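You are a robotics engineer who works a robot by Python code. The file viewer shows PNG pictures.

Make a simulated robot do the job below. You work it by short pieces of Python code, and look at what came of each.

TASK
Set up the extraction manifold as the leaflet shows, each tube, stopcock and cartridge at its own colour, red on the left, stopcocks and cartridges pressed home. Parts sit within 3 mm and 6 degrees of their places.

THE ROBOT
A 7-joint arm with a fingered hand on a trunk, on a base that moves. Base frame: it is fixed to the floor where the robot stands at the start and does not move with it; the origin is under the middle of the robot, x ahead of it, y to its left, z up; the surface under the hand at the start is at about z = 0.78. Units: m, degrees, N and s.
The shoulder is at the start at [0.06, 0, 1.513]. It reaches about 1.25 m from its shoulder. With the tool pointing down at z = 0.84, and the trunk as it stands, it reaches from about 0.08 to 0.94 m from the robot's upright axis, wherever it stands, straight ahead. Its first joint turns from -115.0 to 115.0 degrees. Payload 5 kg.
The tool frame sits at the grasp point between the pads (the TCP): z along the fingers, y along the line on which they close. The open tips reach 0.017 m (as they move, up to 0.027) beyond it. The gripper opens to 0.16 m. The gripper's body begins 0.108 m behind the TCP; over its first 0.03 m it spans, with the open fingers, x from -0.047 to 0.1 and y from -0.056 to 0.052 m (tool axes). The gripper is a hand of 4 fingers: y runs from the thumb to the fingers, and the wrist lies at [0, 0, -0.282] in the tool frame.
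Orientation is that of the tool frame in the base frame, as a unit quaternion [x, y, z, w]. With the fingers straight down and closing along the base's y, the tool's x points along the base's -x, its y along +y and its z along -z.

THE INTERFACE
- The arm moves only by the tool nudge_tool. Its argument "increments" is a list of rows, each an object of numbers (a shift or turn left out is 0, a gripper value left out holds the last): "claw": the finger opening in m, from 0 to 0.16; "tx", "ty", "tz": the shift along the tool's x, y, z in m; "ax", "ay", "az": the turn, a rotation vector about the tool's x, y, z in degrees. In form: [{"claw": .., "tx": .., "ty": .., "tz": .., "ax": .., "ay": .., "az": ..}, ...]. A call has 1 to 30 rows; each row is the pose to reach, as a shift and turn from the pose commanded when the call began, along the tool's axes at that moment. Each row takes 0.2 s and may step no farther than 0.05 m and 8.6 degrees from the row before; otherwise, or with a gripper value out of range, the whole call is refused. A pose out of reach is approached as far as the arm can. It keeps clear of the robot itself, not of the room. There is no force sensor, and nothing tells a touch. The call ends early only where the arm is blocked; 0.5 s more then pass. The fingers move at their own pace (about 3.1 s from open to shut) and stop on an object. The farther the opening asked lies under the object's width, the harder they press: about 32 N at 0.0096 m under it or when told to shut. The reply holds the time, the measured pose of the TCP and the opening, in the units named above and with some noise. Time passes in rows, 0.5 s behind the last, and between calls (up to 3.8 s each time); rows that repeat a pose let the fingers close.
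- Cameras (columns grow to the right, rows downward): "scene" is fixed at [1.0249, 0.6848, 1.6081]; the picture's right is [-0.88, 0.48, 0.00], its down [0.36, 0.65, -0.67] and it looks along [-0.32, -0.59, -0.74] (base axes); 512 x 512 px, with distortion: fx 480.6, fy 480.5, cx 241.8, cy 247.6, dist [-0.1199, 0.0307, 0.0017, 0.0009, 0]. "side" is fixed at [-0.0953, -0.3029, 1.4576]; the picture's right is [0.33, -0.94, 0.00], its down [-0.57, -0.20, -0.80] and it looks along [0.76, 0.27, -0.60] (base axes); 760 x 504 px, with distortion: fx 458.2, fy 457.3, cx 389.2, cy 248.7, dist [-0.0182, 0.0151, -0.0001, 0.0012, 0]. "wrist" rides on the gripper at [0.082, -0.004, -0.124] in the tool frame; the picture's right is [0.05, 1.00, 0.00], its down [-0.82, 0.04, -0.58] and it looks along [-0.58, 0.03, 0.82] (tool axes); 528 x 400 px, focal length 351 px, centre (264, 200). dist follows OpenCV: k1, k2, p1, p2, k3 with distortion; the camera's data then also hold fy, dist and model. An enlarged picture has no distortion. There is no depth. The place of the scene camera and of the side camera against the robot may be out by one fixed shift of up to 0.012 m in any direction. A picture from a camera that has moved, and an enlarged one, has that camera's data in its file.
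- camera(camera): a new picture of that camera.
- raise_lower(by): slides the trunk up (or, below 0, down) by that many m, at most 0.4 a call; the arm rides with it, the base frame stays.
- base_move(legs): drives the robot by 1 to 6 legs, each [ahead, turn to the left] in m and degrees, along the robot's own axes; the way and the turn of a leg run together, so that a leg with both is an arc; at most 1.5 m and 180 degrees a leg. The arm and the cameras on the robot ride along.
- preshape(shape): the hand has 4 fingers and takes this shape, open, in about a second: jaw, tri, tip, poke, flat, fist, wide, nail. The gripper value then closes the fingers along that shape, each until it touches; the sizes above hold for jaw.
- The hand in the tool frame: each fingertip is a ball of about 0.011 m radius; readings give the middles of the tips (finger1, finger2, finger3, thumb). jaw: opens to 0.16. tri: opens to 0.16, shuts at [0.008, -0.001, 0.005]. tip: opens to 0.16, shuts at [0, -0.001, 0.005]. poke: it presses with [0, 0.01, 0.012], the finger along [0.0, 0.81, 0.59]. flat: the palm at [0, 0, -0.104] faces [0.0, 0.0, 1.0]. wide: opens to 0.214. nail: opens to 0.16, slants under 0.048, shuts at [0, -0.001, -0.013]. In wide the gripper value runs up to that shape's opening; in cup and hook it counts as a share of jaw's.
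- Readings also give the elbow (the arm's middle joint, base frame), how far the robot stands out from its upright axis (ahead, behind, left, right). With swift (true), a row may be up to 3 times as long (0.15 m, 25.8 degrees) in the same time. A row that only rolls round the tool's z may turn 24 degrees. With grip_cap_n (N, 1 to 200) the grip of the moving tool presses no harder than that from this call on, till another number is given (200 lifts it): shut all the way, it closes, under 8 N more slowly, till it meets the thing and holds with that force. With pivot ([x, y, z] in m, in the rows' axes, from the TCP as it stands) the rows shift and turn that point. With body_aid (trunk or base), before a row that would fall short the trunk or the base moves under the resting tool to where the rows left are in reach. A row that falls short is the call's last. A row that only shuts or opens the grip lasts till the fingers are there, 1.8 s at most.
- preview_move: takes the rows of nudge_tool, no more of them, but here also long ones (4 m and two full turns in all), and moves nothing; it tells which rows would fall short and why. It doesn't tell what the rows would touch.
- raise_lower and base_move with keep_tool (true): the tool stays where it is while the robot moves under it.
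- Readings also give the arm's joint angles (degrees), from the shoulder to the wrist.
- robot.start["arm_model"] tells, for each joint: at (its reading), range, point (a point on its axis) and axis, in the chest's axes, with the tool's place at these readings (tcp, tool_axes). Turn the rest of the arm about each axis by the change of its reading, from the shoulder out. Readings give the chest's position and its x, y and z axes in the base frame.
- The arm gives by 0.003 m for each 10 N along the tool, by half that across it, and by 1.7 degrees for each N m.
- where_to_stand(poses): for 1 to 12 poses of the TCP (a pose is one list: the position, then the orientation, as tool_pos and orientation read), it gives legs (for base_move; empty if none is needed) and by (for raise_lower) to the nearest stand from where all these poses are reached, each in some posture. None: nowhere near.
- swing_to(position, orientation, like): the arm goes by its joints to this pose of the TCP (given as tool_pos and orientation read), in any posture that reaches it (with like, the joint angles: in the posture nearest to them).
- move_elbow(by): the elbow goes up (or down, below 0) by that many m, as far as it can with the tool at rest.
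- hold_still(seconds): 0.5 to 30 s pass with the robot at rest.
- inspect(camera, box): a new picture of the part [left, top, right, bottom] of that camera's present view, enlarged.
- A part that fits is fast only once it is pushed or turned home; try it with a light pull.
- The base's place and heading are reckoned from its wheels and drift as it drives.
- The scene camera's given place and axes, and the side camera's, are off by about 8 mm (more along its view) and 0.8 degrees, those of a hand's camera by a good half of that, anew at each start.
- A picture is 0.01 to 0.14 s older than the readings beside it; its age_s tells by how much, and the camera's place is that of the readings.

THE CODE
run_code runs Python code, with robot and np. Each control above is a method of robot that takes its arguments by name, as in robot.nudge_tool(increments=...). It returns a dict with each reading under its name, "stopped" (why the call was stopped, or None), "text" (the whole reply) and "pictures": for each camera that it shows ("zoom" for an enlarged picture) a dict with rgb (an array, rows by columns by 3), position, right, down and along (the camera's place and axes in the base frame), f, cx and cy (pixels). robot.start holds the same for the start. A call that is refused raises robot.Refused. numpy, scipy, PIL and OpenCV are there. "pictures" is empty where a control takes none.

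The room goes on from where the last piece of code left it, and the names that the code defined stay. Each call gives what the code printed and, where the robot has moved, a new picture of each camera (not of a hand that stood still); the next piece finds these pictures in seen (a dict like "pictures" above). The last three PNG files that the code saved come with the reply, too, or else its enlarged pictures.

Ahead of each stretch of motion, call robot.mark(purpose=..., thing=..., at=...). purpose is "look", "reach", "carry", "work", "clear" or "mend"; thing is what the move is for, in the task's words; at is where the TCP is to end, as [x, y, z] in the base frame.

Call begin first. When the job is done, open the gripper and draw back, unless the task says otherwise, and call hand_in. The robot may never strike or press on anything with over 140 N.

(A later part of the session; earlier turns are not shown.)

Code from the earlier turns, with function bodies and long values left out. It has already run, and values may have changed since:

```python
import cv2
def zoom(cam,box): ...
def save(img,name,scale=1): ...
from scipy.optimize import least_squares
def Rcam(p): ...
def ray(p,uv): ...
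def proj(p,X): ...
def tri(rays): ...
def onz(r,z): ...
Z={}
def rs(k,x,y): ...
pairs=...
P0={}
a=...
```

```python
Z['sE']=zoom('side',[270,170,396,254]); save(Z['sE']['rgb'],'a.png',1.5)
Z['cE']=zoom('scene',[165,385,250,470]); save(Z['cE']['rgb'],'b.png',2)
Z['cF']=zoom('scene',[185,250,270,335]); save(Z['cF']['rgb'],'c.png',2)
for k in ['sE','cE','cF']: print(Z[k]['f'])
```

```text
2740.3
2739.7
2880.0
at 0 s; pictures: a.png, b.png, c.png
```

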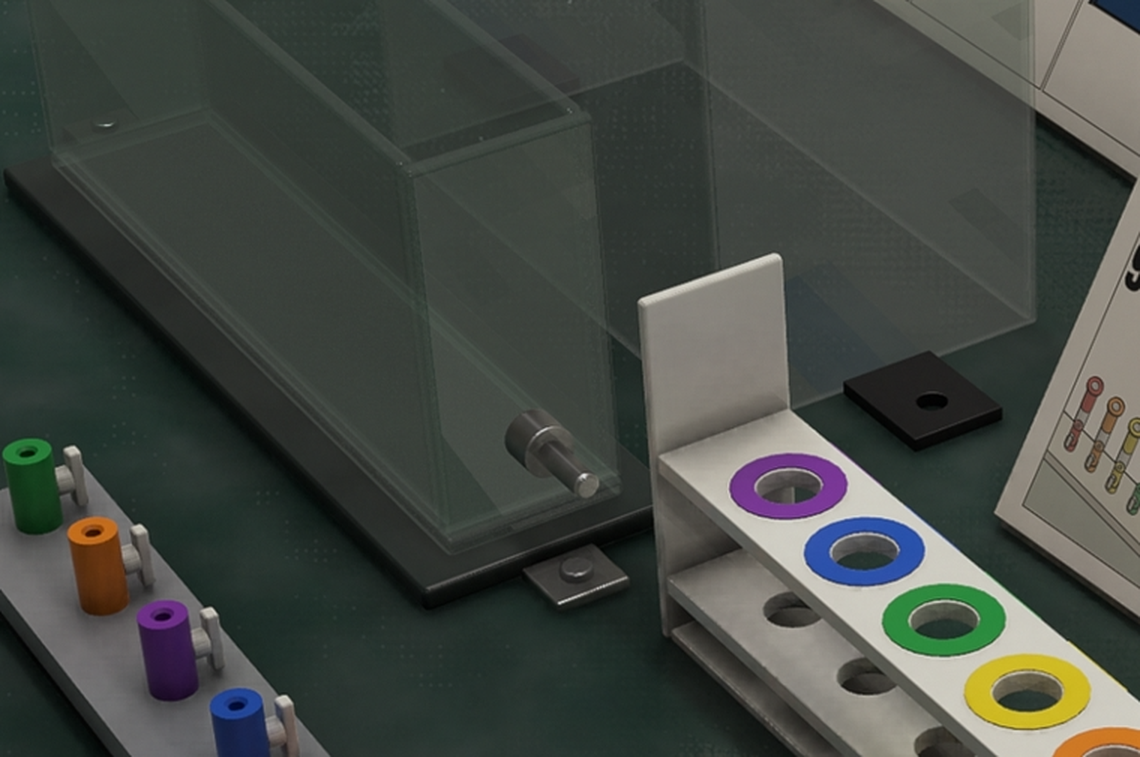

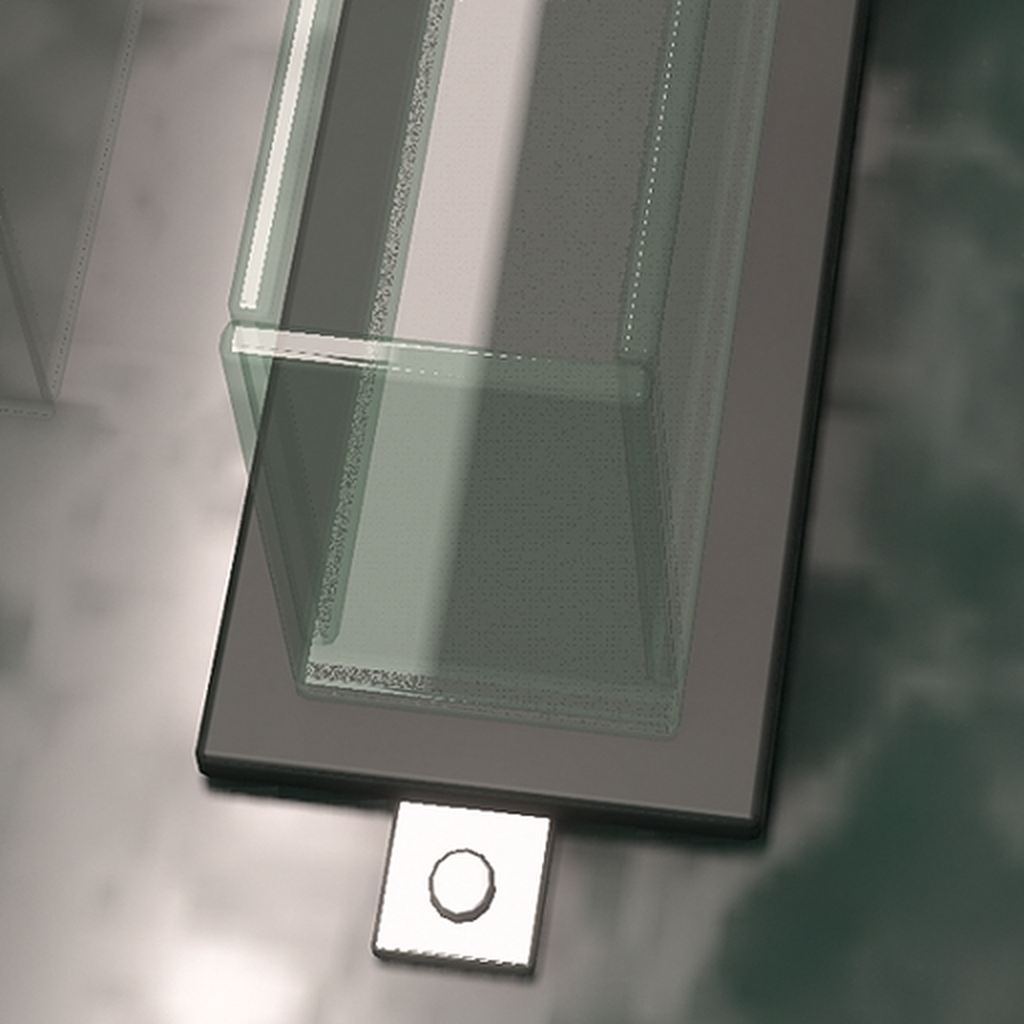

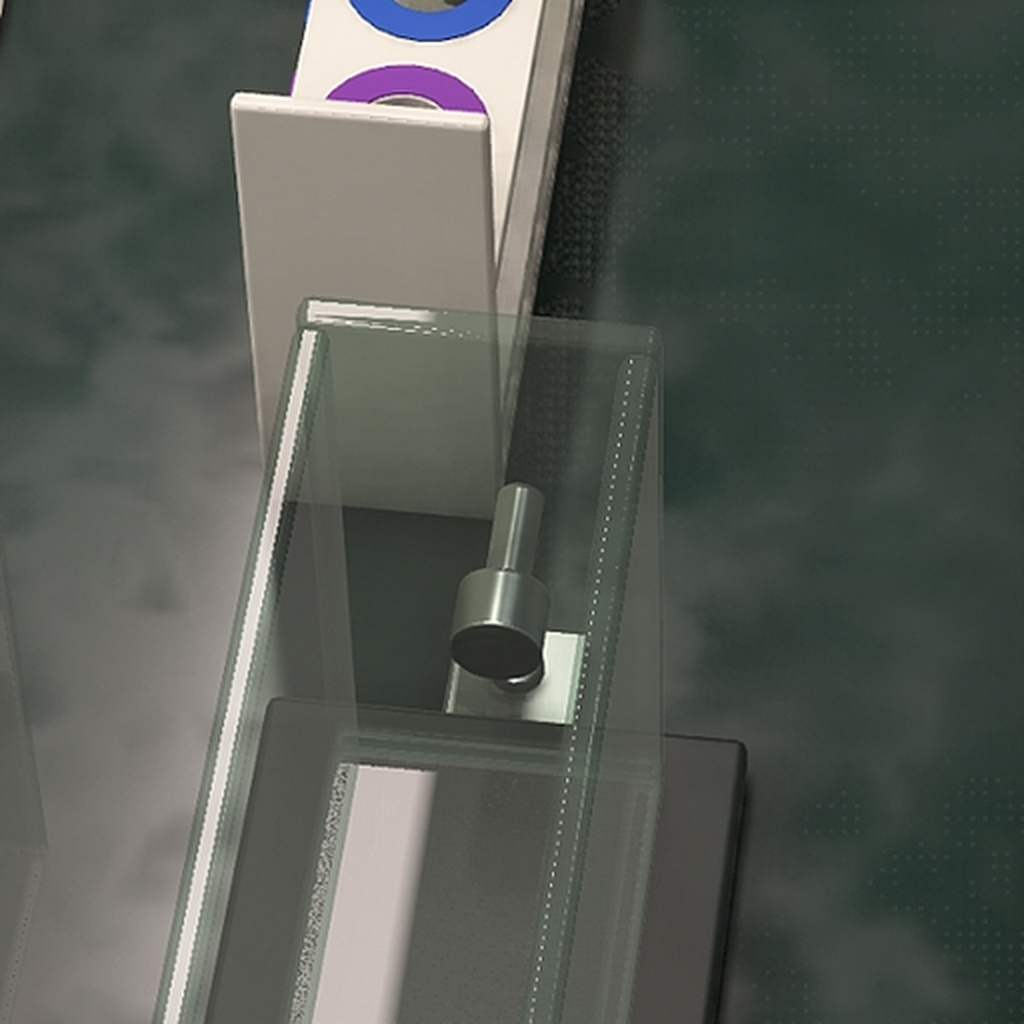

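```python
A_=np.array([0.577,0.817,0]);A_/=np.linalg.norm(A_);N_=np.array([A_[1],-A_[0],0]);UP=np.array([0,0,1.])
def an(X): return np.array([X@A_,X@N_,X[2]])
S=robot.start['pictures']
sd,sc=S['side'],S['scene']
print('edge side',[an(onz(ray(sd,uv),0.776)) for uv in [(205,175),(330,335),(470,500)]])
print('edge scene',[an(onz(ray(sc,uv),0.776)) for uv in [(313,30),(310,240),(301,500)]])
print('feet',[an(onz(ray(sd,uv),0.03)) for uv in [(188,212),(225,205),(248,305),(292,293)]])
print('pedestal',[an(onz(ray(sc,uv),0.0)) for uv in [(333,143),(312,143)]])
for nm,a,b in [('leaf TL',(426,120),(90,195)),('leaf TR',(578,180),(132,81)),('leaf BR',(505,316),(198,167))]:
    X,e=tri([ray(sd,a),ray(sc,b)]);print(nm,an(X),e[0])
print('leaf BL',an(onz(ray(sd,(380,234)),0.776)))
print('back wall',[an(onz(ray(sc,uv),0.776)) for uv in [(155,22),(20,250)]])
for k in P0: print(k,an(P0[k]))
a=zoom('side',[150,150,400,400]); save(a['rgb'],'a.png',1.2)
a=zoom('scene',[290,0,512,400]); save(a['rgb'],'b.png',1.5)
a=zoom('side',[460,0,660,230]); save(a['rgb'],'c.png',1.5)
```

```text
edge side [array([1.1001, 0.3754, 0.776 ]), array([0.2749, 0.3635, 0.776 ]), array([-0.1185,  0.3698,  0.776 ])]
edge scene [array([-0.8395,  0.3686,  0.776 ]), array([0.3616, 0.3679, 0.776 ]), array([0.9396, 0.3696, 0.776 ])]
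feet [array([2.2296, 0.4526, 0.03  ]), array([2.1801, 0.657 , 0.03  ]), array([1.2763, 0.4444, 0.03  ]), array([1.2346, 0.6407, 0.03  ])]
pedestal [array([-1.1477,  0.1784,  0.    ]), array([-1.1325,  0.2977,  0.    ])]
leaf TL [0.5321 0.7955 1.0348] 0.00695493392416922
leaf TR [0.1199 0.8303 1.0384] 0.0072078764532698715
leaf BR [0.1118 0.684  0.773 ] 0.0034162607326100147
leaf BL [0.5061 0.6432 0.776 ]
back wall [array([-0.8532,  1.0425,  0.776 ]), array([0.4699, 1.0512, 0.776 ])]
lid_red [0.0147 0.5669 0.7967]
lid_or [0.053  0.5649 0.7975]
lid_ye [0.0914 0.5627 0.7981]
lid_gr [0.1296 0.5602 0.7988]
lid_bl [0.1672 0.5579 0.7992]
lid_cFR [-0.0321  0.5403  0.7867]
lid_cBR [-0.0292  0.5977  0.7865]
lid_cFL [0.2477 0.5245 0.7904]
tube_ye [0.1494 0.4246 0.8738]
tube_bl [0.1034 0.4237 0.8729]
tube_re [0.0572 0.4224 0.8726]
tube_pu [0.0108 0.4213 0.8719]
tube_gr [-0.036   0.4198  0.8708]
tube_or [-0.0827  0.4186  0.8698]
tb_FL [0.1709 0.3998 0.8058]
tb_FR [-0.105   0.3921  0.8012]
tb_BR [-0.1067  0.443   0.8007]
rack_or [0.3492 0.5687 0.8364]
rack_ye [0.3873 0.5688 0.8365]
rack_gr [0.4251 0.5688 0.8371]
rack_bl [0.4625 0.5686 0.8377]
rack_RF [0.2763 0.5469 0.8835]
rack_RB [0.2753 0.5902 0.8826]
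rack_LF [0.5361 0.547  0.8855]
rack_LB [0.5356 0.5904 0.8849]
sc_ye [0.4335 0.4136 0.8125]
sc_re [0.4813 0.415  0.8131]
sc_bl [0.5287 0.4165 0.8137]
sc_pu [0.576  0.4179 0.814 ]
sc_or [0.6235 0.4193 0.8144]
sc_gr [0.6709 0.4207 0.8149]
tank_RF [0.5966 0.512  0.91  ]
tank_RB [0.5973 0.567  0.9105]
tank_LF [0.8655 0.512  0.9118]
tank_LB [0.8667 0.5678 0.9101]
base_RF [0.5857 0.498  0.7832]
base_LF [0.8796 0.4987 0.785 ]
ca_re [0.1057 0.9809 0.8479]
ca_pu [0.1538 0.9792 0.8483]
ca_ye [0.202  0.9777 0.8485]
cover_LF [0.8286 0.6157 0.9808]
at 0 s; pictures: a.png, b.png, c.png
```

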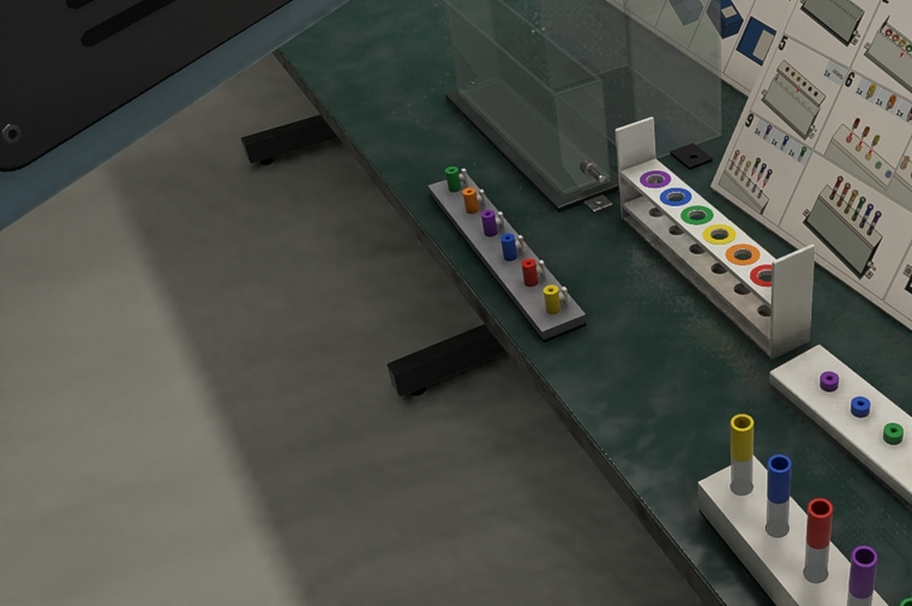

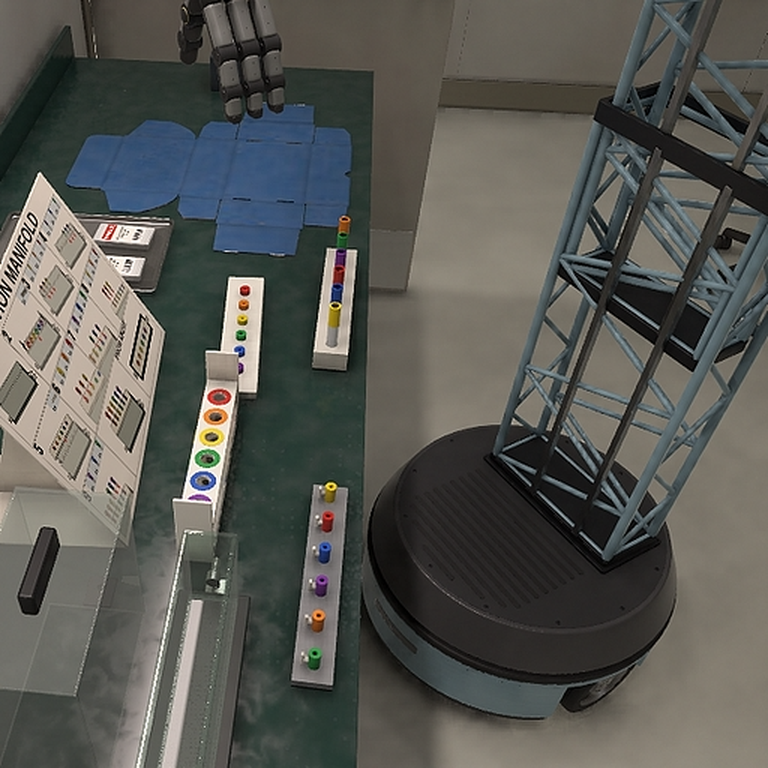

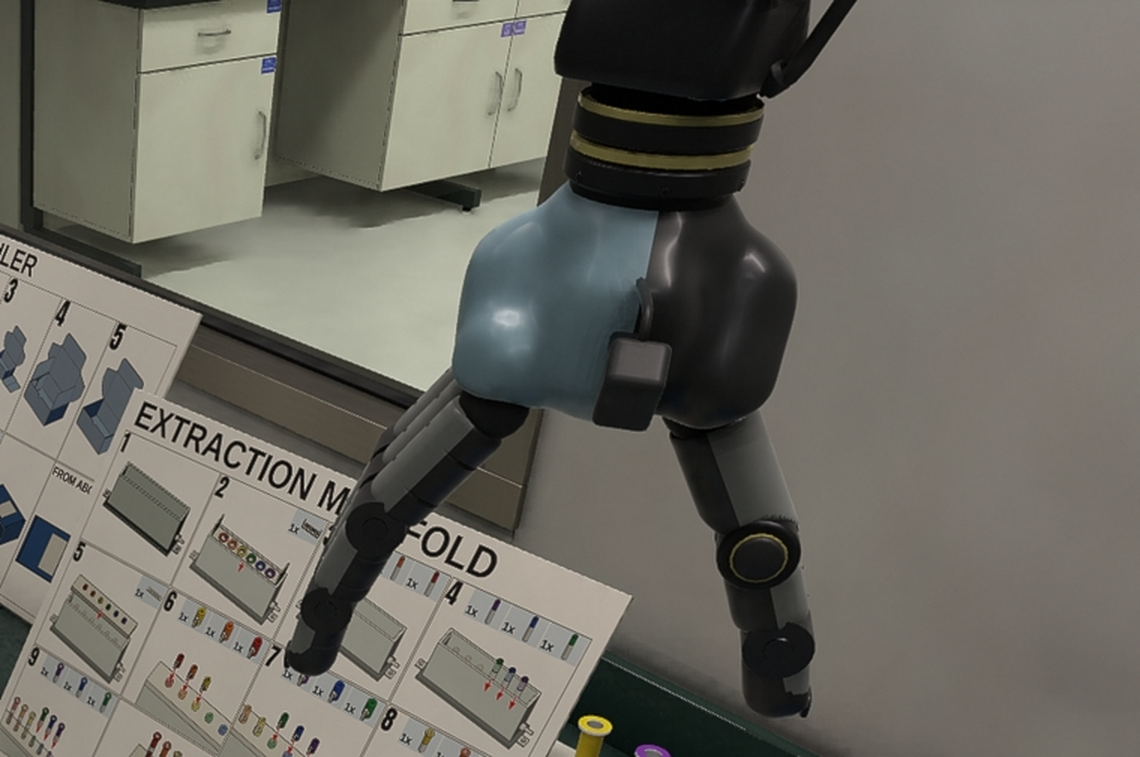

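```python
def snap(cam,box):
    r=robot.inspect(camera=cam,box=[int(round(b)) for b in box]); p=dict(r['pictures']['zoom']); p['cam']=cam
    p['read']={k:v for k,v in r.items() if k not in('pictures','text')}
    return p
W0=snap('wrist',[240,0,440,150])
print(W0['read'],W0['position'],W0['right'],W0['down'],W0['along'],W0['f'])
W0b=snap('wrist',[140,225,240,305])
print(W0b['position'],W0b['right'],W0b['along'])
save(W0['rgb'],'a.png',2)
L1=snap('side',[395,285,475,345]); save(L1['rgb'],'b.png',1.5)
L2=snap('side',[465,340,545,400]); save(L2['rgb'],'c.png',1.5)
def drive(legs,p=np.zeros(3)):
    x,y,h=p
    for L,t in legs:
        t=np.radians(t)
        c=L if abs(t)<1e-9 else L*np.sin(t/2)/(t/2)
        x+=c*np.cos(h+t/2);y+=c*np.sin(h+t/2);h+=t
    return np.array([x,y,np.degrees(h)])
goal=0.33*A_+0.12*N_
sol=least_squares(lambda v:drive([[0.05,v[0]],[v[1],0],[0.05,-15-v[0]]])[:2]-goal[:2],[40,0.25]);print(goal,sol.x)
```

```text
{'stopped': None, '2.64 times; it has an f, cx and cy of its own': ''} [ 0.4202 -0.3361  1.2628] [-0.0533  0.9986  0.0013] [0.8158 0.0427 0.5768] [ 0.576   0.0318 -0.8169] 925.9
[ 0.4202 -0.3361  1.2628] [-0.0533  0.9986  0.0013] [ 0.576   0.0318 -0.8169]
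[0.2884 0.2003 0.    ] [41.3124  0.2608]
at 0 s; pictures: a.png, b.png, c.png
```

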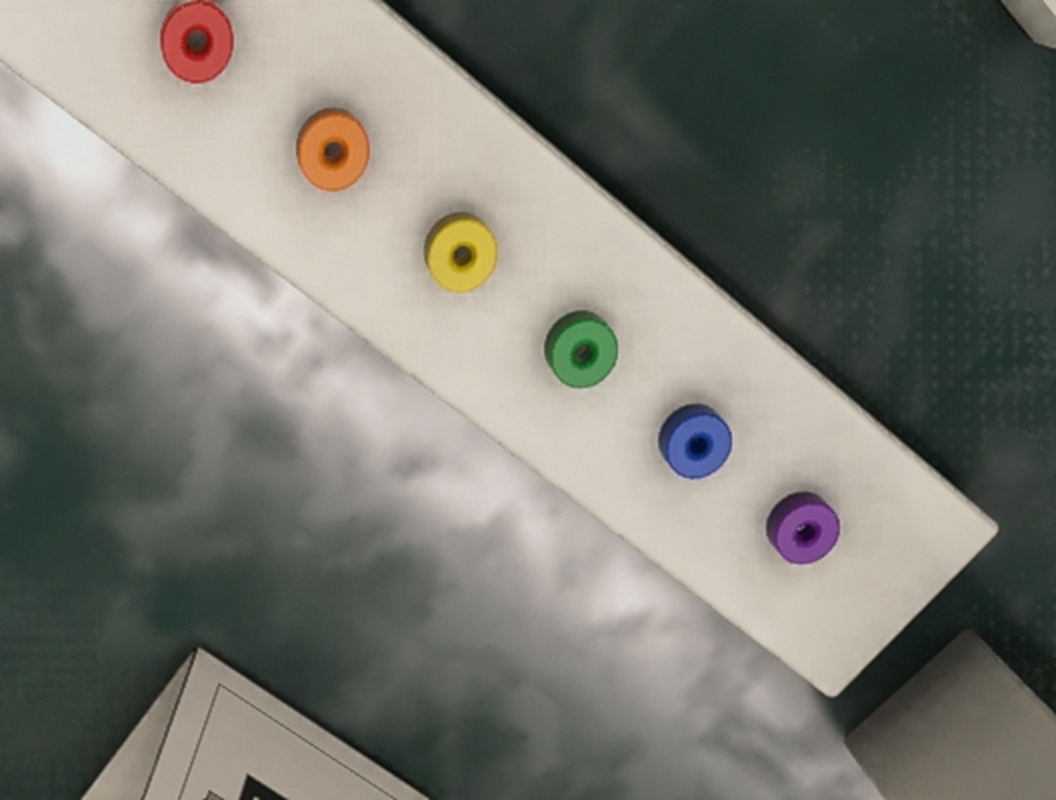

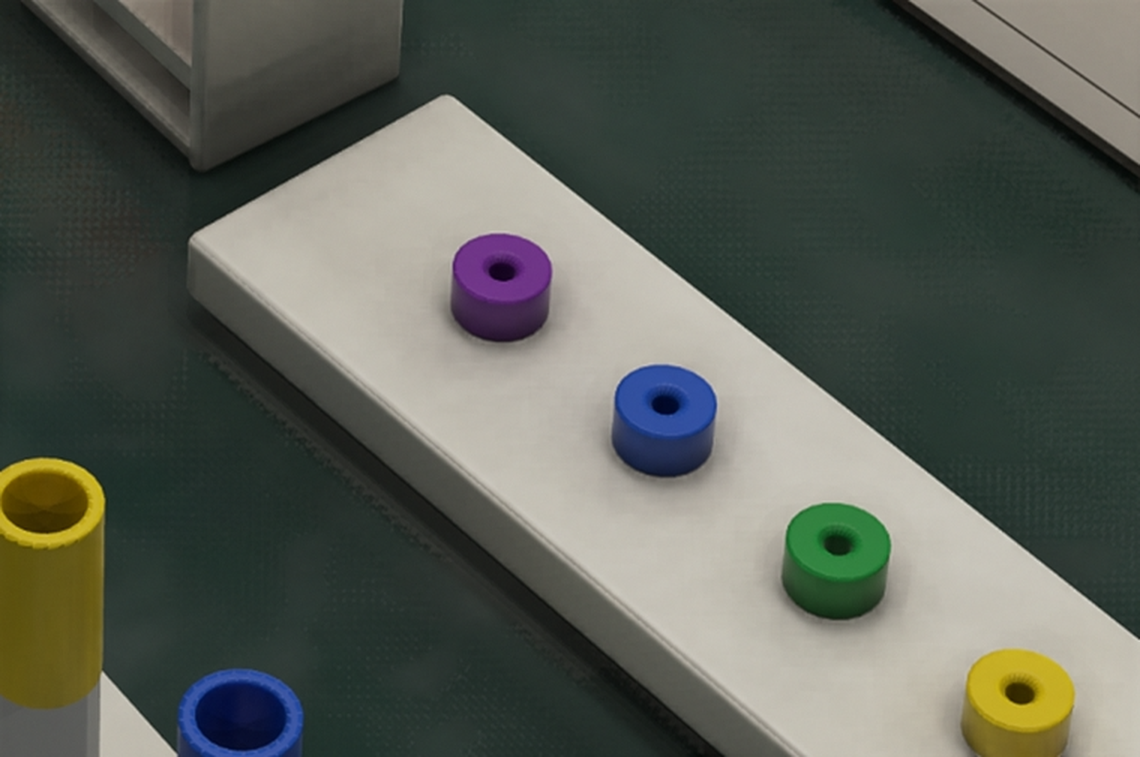

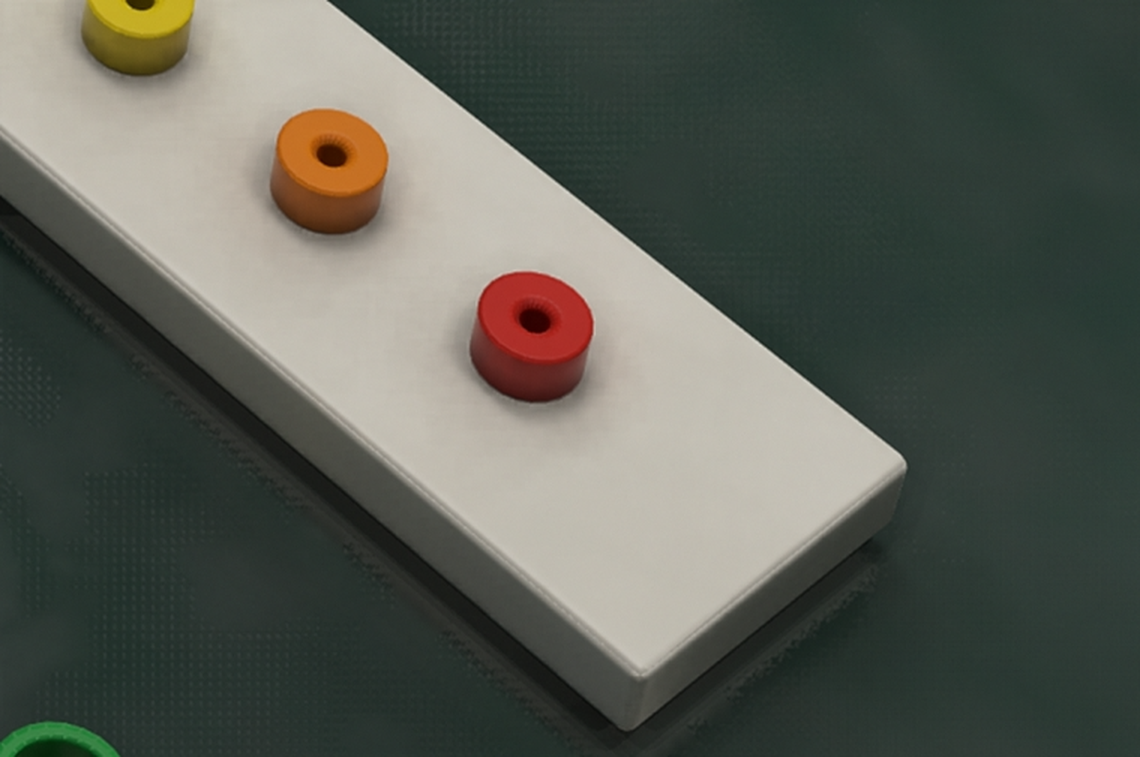

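```python
from scipy import ndimage as ndi
def rectify(p,C,half,res,ex=None,ey=None):
    ex=-A_ if ex is None else ex; ey=-N_ if ey is None else ey
    g=np.arange(-half,half+res/2,res); gx,gy=np.meshgrid(g,g)
    X=C+gx[...,None]*ex+gy[...,None]*ey
    uv=proj(p,X.reshape(-1,3)).reshape(gx.shape+(2,)).astype(np.float32)
    im=cv2.remap(p['rgb'],uv[...,0],uv[...,1],cv2.INTER_CUBIC,borderMode=cv2.BORDER_REPLICATE)
    ok=(uv[...,0]>1)&(uv[...,1]>1)&(uv[...,0]<p['rgb'].shape[1]-2)&(uv[...,1]<p['rgb'].shape[0]-2)
    return im,ok,ex,ey
def fitcirc(p,C,r,search=0.004,dr=0.0008,res=0.0001,nrm=None,sig=0.0002,arc=None):
    C=np.array(C,float); half=r+search+0.003
    ex=ey=None
    if nrm is not None:
        ex=-A_-nrm*(-A_@nrm);ex/=np.linalg.norm(ex);ey=np.cross(ex,nrm)
    im,ok,ex,ey=rectify(p,C,half,res,ex,ey); c0=(im.shape[0]-1)/2
    f=np.sqrt(im.astype(np.float32)+4)
    gx=np.stack([ndi.gaussian_filter(f[...,i],sig/res,order=(0,1)) for i in range(3)],-1)*ok[...,None]
    gy=np.stack([ndi.gaussian_filter(f[...,i],sig/res,order=(1,0)) for i in range(3)],-1)*ok[...,None]
    th=np.linspace(0,2*np.pi,72,endpoint=False) if arc is None else np.radians(np.linspace(arc[0],arc[1],60))
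    cs,sn=np.cos(th),np.sin(th)
    s=np.arange(-search,search+1e-9,0.0002)/res; best=(-1,)
    X0,Y0=np.meshgrid(s,s)
    for rr in np.arange(r-dr,r+dr+1e-9,0.0002)/res:
        xi=np.round(c0+X0[...,None]+rr*cs).astype(int);yi=np.round(c0+Y0[...,None]+rr*sn).astype(int)
        g=np.linalg.norm(gx[yi,xi]*cs[:,None]+gy[yi,xi]*sn[:,None],axis=-1)
        sc_=np.sqrt(np.sqrt(g+1e-4)).mean(-1);k=np.unravel_index(sc_.argmax(),sc_.shape)
        if sc_[k]>best[0]: best=(sc_[k],X0[k],Y0[k],rr)
    v=np.array(best[1:]);t=np.linspace(-0.0005,0.0005,21)/res
    for it in range(2):
        xi=c0+v[0]+(v[2]+t[:,None])*cs;yi=c0+v[1]+(v[2]+t[:,None])*sn
        G=np.sqrt(sum((ndi.map_coordinates(gx[...,i],[yi,xi],order=1)*cs+ndi.map_coordinates(gy[...,i],[yi,xi],order=1)*sn)**2 for i in range(3)))
        k=G.argmax(0);good=(k>0)&(k<len(t)-1);j=np.arange(len(th));w=G[k,j];good&=w>0.2*np.median(w)
        ptx,pty=(xi[k,j]-c0)[good],(yi[k,j]-c0)[good]
        if good.sum()<10: break
        o=least_squares(lambda q:np.hypot(ptx-q[0],pty-q[1])-q[2],v,loss='cauchy',f_scale=0.00012/res);v=o.x
    inl=(np.abs(np.hypot(ptx-v[0],pty-v[1])-v[2])<0.0002/res).sum()/len(th)
    Cn=C+res*(v[0]*ex+v[1]*ey)
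    vis=im.copy();cv2.circle(vis,(int((c0+v[0])*16),int((c0+v[1])*16)),int(v[2]*16),(255,255,255),1,cv2.LINE_AA,4)
    cv2.circle(vis,(int((c0+v[0])*16),int((c0+v[1])*16)),24,(0,255,255),-1,cv2.LINE_AA,4)
    return dict(C=Cn,r=v[2]*res,uv=proj(p,Cn)[0],inl=inl,vis=vis)
def montage(ims,name,cols=6,sz=200,labels=None):
    rows=(len(ims)+cols-1)//cols;M=np.zeros((rows*sz,cols*sz,3),np.uint8)
    for i,im in enumerate(ims):
        t=cv2.resize(np.ascontiguousarray(im),(sz,sz),interpolation=cv2.INTER_AREA if im.shape[0]>sz else cv2.INTER_CUBIC)
        if labels: cv2.putText(t,labels[i],(2,12),0,0.42,(255,255,0),1,cv2.LINE_AA)
        M[i//cols*sz:(i//cols+1)*sz,i%cols*sz:(i%cols+1)*sz]=t
    save(M,name)
FULL={'side':sd,'scene':sc}
SZ={'side':(760,504),'scene':(512,512),'wrist':(528,400)}
def snap_at(cam,uv,k=6):
    w,h=SZ[cam];bw,bh=w/k,h/k
    l=np.clip(uv[0]-bw/2,0,w-bw);t=np.clip(uv[1]-bh/2,0,h-bh)
    return snap(cam,[l,t,l+bw,t+bh])
G0={}
cols6=['re','or','ye','gr','bl','pu']
d=(P0['lid_bl']-P0['lid_red'])/4
for i,c in enumerate(cols6): G0['lid_'+c]=(P0['lid_red']+i*d,0.008)
for c in cols6: G0['tube_'+c]=(P0['tube_'+c],0.008);G0['sc_'+c]=(P0['sc_'+c],0.0075)
d=(P0['rack_bl']-P0['rack_or'])/3
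for i,c in enumerate(cols6): G0['rack_'+c]=(P0['rack_or']+(i-1)*d,0.0175)
d=(P0['ca_ye']-P0['ca_re'])/2
for i,c in enumerate(['re','pu','ye','or','bl','gr']): G0['ca_'+c]=(P0['ca_re']+i*d,0.0125)
# offsets between triangulated point and each camera's own ray
ref={'lid':'lid_ye','tube':'tube_re','sc':'sc_bl','rack':'rack_gr','ca':'ca_pu'}
OBS=[];vis={'side':[],'scene':[]};lab={'side':[],'scene':[]}
for k,(C,r) in sorted(G0.items()):
    g=k.split('_')[0]
    for ci,cam in enumerate(['side','scene']):
        if cam=='side' and k in('ca_or','ca_bl','ca_gr'): continue
        if cam=='scene' and k in('lid_pu','rack_pu'): continue
        Cc=C+onz(rs(*pairs[ref[g]][ci]),P0[ref[g]][2])-P0[ref[g]]
        p=snap_at(cam,proj(FULL[cam],Cc)[0])
        f=fitcirc(p,Cc,r,search=0.003,dr=0.0012,sig=0.0003)
        OBS.append(dict(name=k,cam=cam,p={kk:v for kk,v in p.items() if kk!='rgb'},uv=f['uv'],r=f['r'],inl=f['inl']))
        vis[cam].append(f['vis']);lab[cam].append('%s %.2f %.2f'%(k,f['r']*1e3,f['inl']))
montage(vis['side'],'a.png',labels=lab['side']);montage(vis['scene'],'b.png',labels=lab['scene'])
```

```text
at 0 s; pictures: a.png, b.png
```

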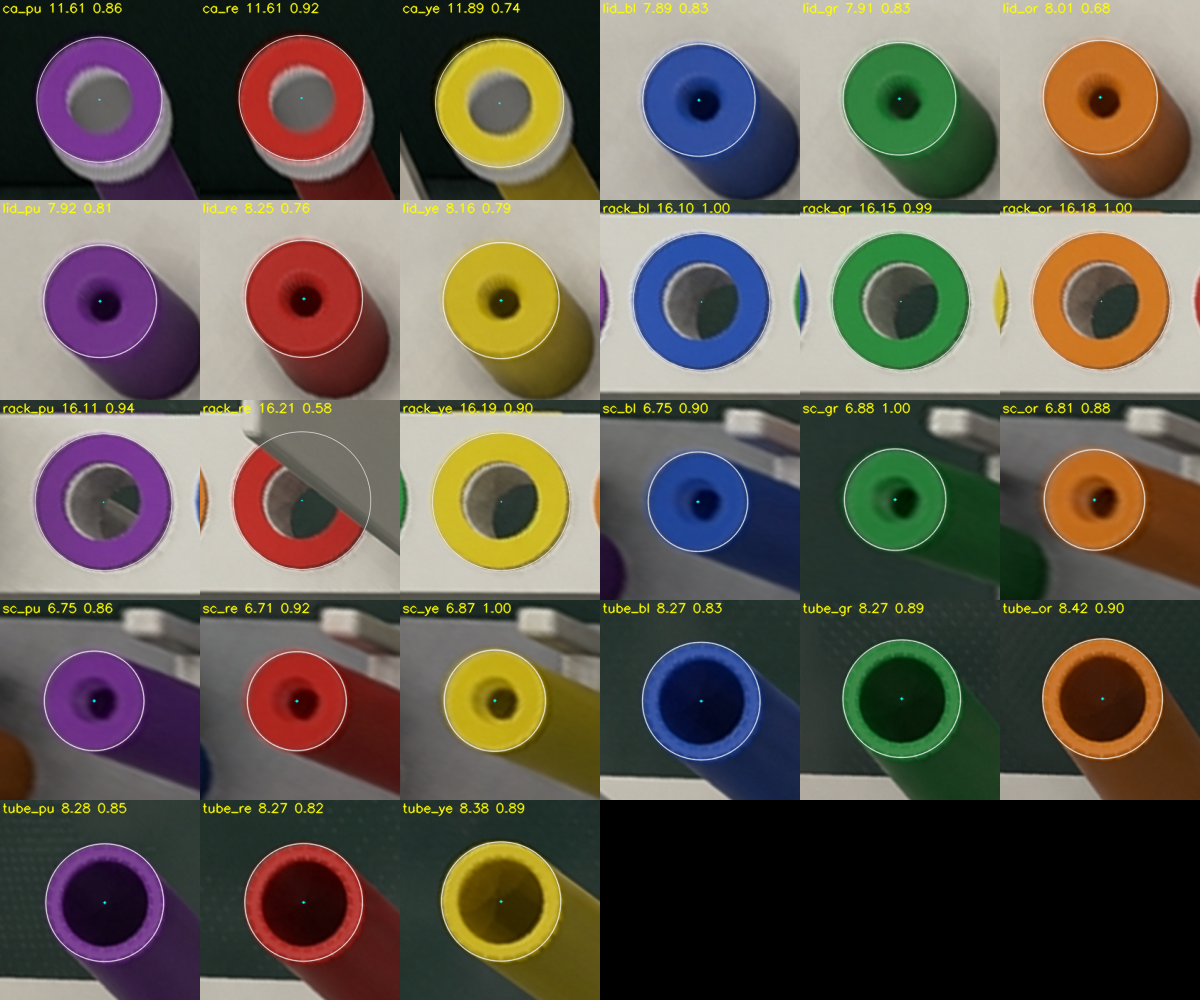

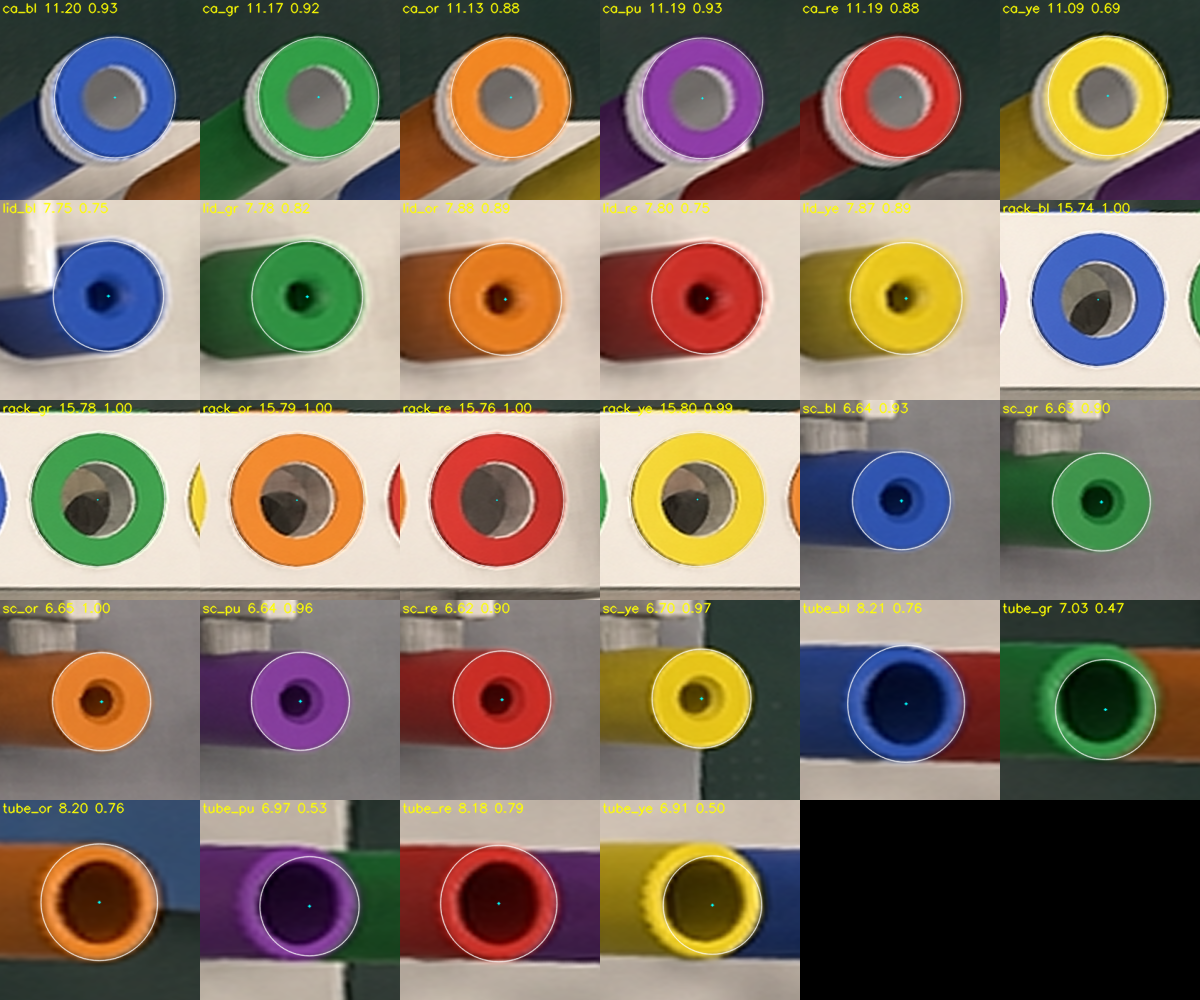

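```python
RAD={'tube':0.00825,'sc':0.0067,'lid':0.0079,'rack':0.016,'ca':0.0114}
def strip(p): return {kk:v for kk,v in p.items() if kk!='rgb'}
vs=[]
for o in OBS:
    if o['cam']=='scene' and o['name'].startswith('tube'):
        Cc=onz(ray(o['p'],o['uv']),G0[o['name']][0][2])
        p=snap_at('scene',proj(sc,Cc)[0]);f=fitcirc(p,Cc,0.0082,search=0.002,dr=0.0002,sig=0.0003)
        o.update(p=strip(p),uv=f['uv'],r=f['r'],inl=f['inl']);vs.append(f['vis'])
OBS0=[]
wp=robot.start['pictures']['wrist']
for nm,uv,z in [('lid_re',(278,8),.797),('lid_or',(303,29),.797),('lid_ye',(327,48),.797),('lid_gr',(350,66),.797),('lid_bl',(372,84),.797),('lid_pu',(392,100),.797),('ca_re',(164,272),.848),('ca_pu',(190,285),.848)]:
    Cc=onz(ray(wp,uv),z);p=snap_at('wrist',uv);f=fitcirc(p,Cc,RAD[nm.split('_')[0]],search=0.003,dr=0.0004)
    OBS0.append(dict(name=nm,cam='wrist0',p=strip(p),uv=f['uv'],r=f['r'],inl=f['inl']));vs.append(f['vis'])
montage(vs,'a.png')
robot.mark(purpose='reach',thing='rack',at=[0.6985,0.0035,0.89])
r=robot.base_move(legs=[[0.05,41.3],[0.261,0],[0.05,-56.3]]);print(r['text'])
r=robot.preshape(shape='wide');print(r['text'])
```

```text
t: 6.6
tool_pos: [0.6717, -0.2647, 1.1391]
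orientation: [0.148, 0.989, 0.0, 0.0]
width: 0.1599
shape: jaw
fingertips: [[0.0298, 0.0904, 0.0054], [0.0001, 0.0904, 0.0063], [-0.0303, 0.0904, 0.0059], [0.0002, -0.0914, 0.004]]
joint angles: [40.2, 43.2, 3.9, 119.4, -8.7, 17.6, -119.1]
elbow: [0.5519, -0.1301, 1.8483]
trunk travel left (down, up): [-0.868, 0.122]
robot x, y, heading: [0.2919, 0.1941, -16.9]
stands out: [0.567, 0.31, 0.35, 0.44]
chest position: [0.2909, 0.1993, 1.5123]
chest axes: [[0.9558, -0.294, 0.0], [0.294, 0.9558, -0.0001], [0.0, 0.0001, 1.0]]
t: 7.5
tool_pos: [0.672, -0.2647, 1.1389]
orientation: [0.148, 0.989, -0.001, 0.0]
width: 0.2106
shape: wide
fingertips: [[0.0303, 0.117, -0.0111], [-0.0004, 0.1165, -0.0108], [-0.0298, 0.1171, -0.0106], [0.0002, -0.1187, -0.0151]]
joint angles: [40.2, 43.2, 3.8, 119.4, -8.7, 17.6, -119.1]
elbow: [0.5532, -0.1312, 1.8456]
trunk travel left (down, up): [-0.868, 0.122]
robot x, y, heading: [0.2919, 0.1942, -16.9]
stands out: [0.567, 0.31, 0.35, 0.467]
chest position: [0.2908, 0.199, 1.5123]
chest axes: [[0.956, -0.2933, 0.0], [0.2933, 0.956, 0.0001], [0.0, -0.0001, 1.0]]
at 8 s; pictures: scene, wrist, side, a.png
```

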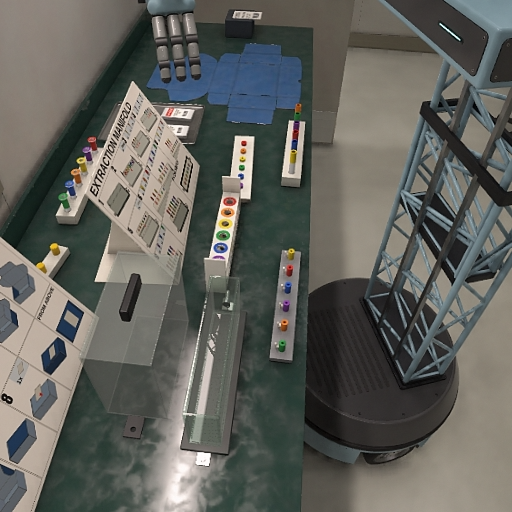

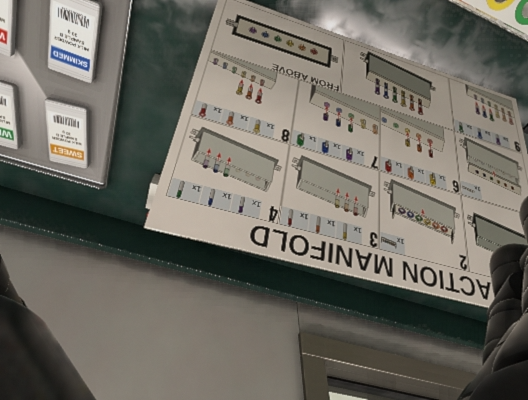

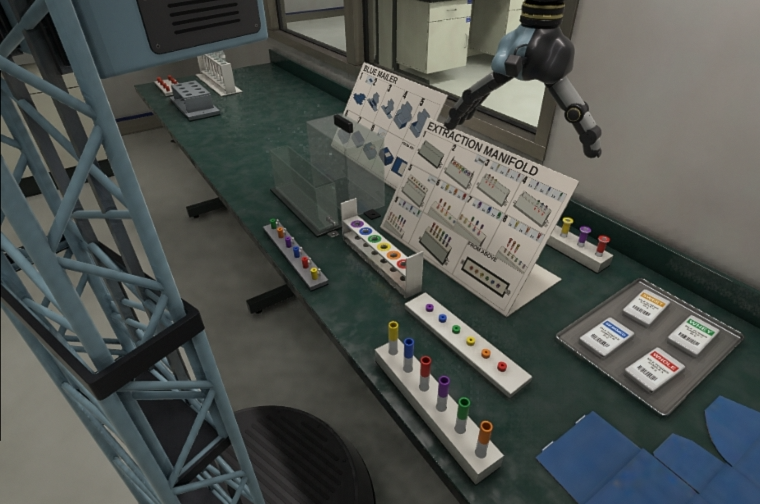

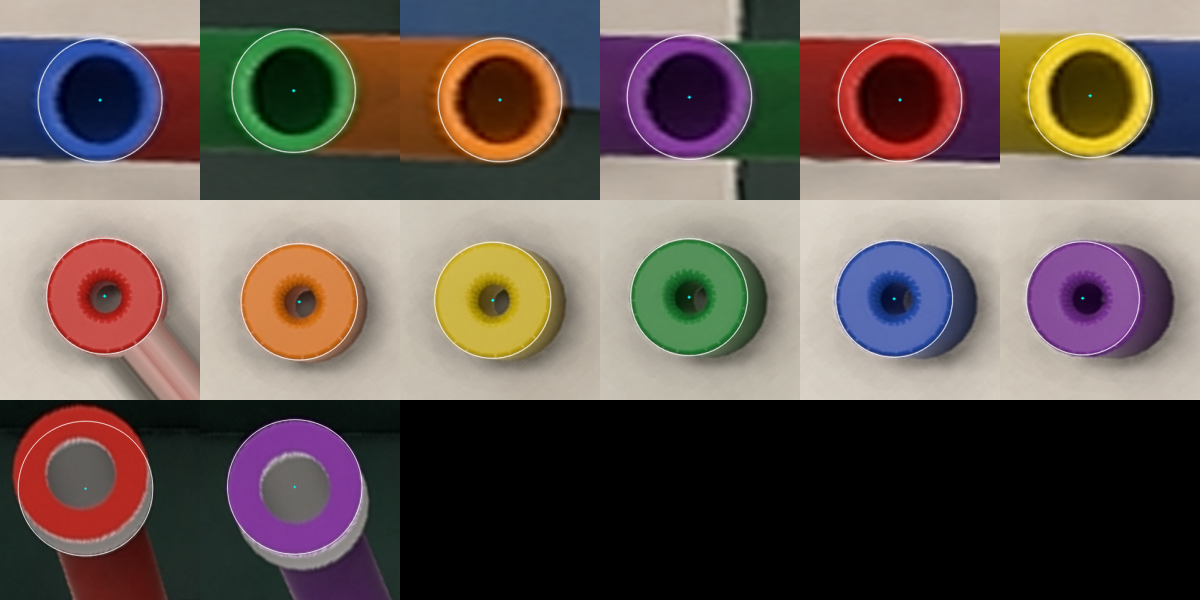

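```python
OBS0=[o for o in OBS0 if o['name']!='ca_re']
R1=r
H1=snap('side',[435,20,625,165]);save(H1['rgb'],'a.png',1.5)
a=snap('wrist',[215,0,375,85]);save(a['rgb'][::-1,::-1],'b.png',2)
a=snap('wrist',[440,70,528,200]);save(a['rgb'][::-1,::-1],'c.png',2)
```

```text
at 8 s; pictures: a.png, b.png, c.png
```

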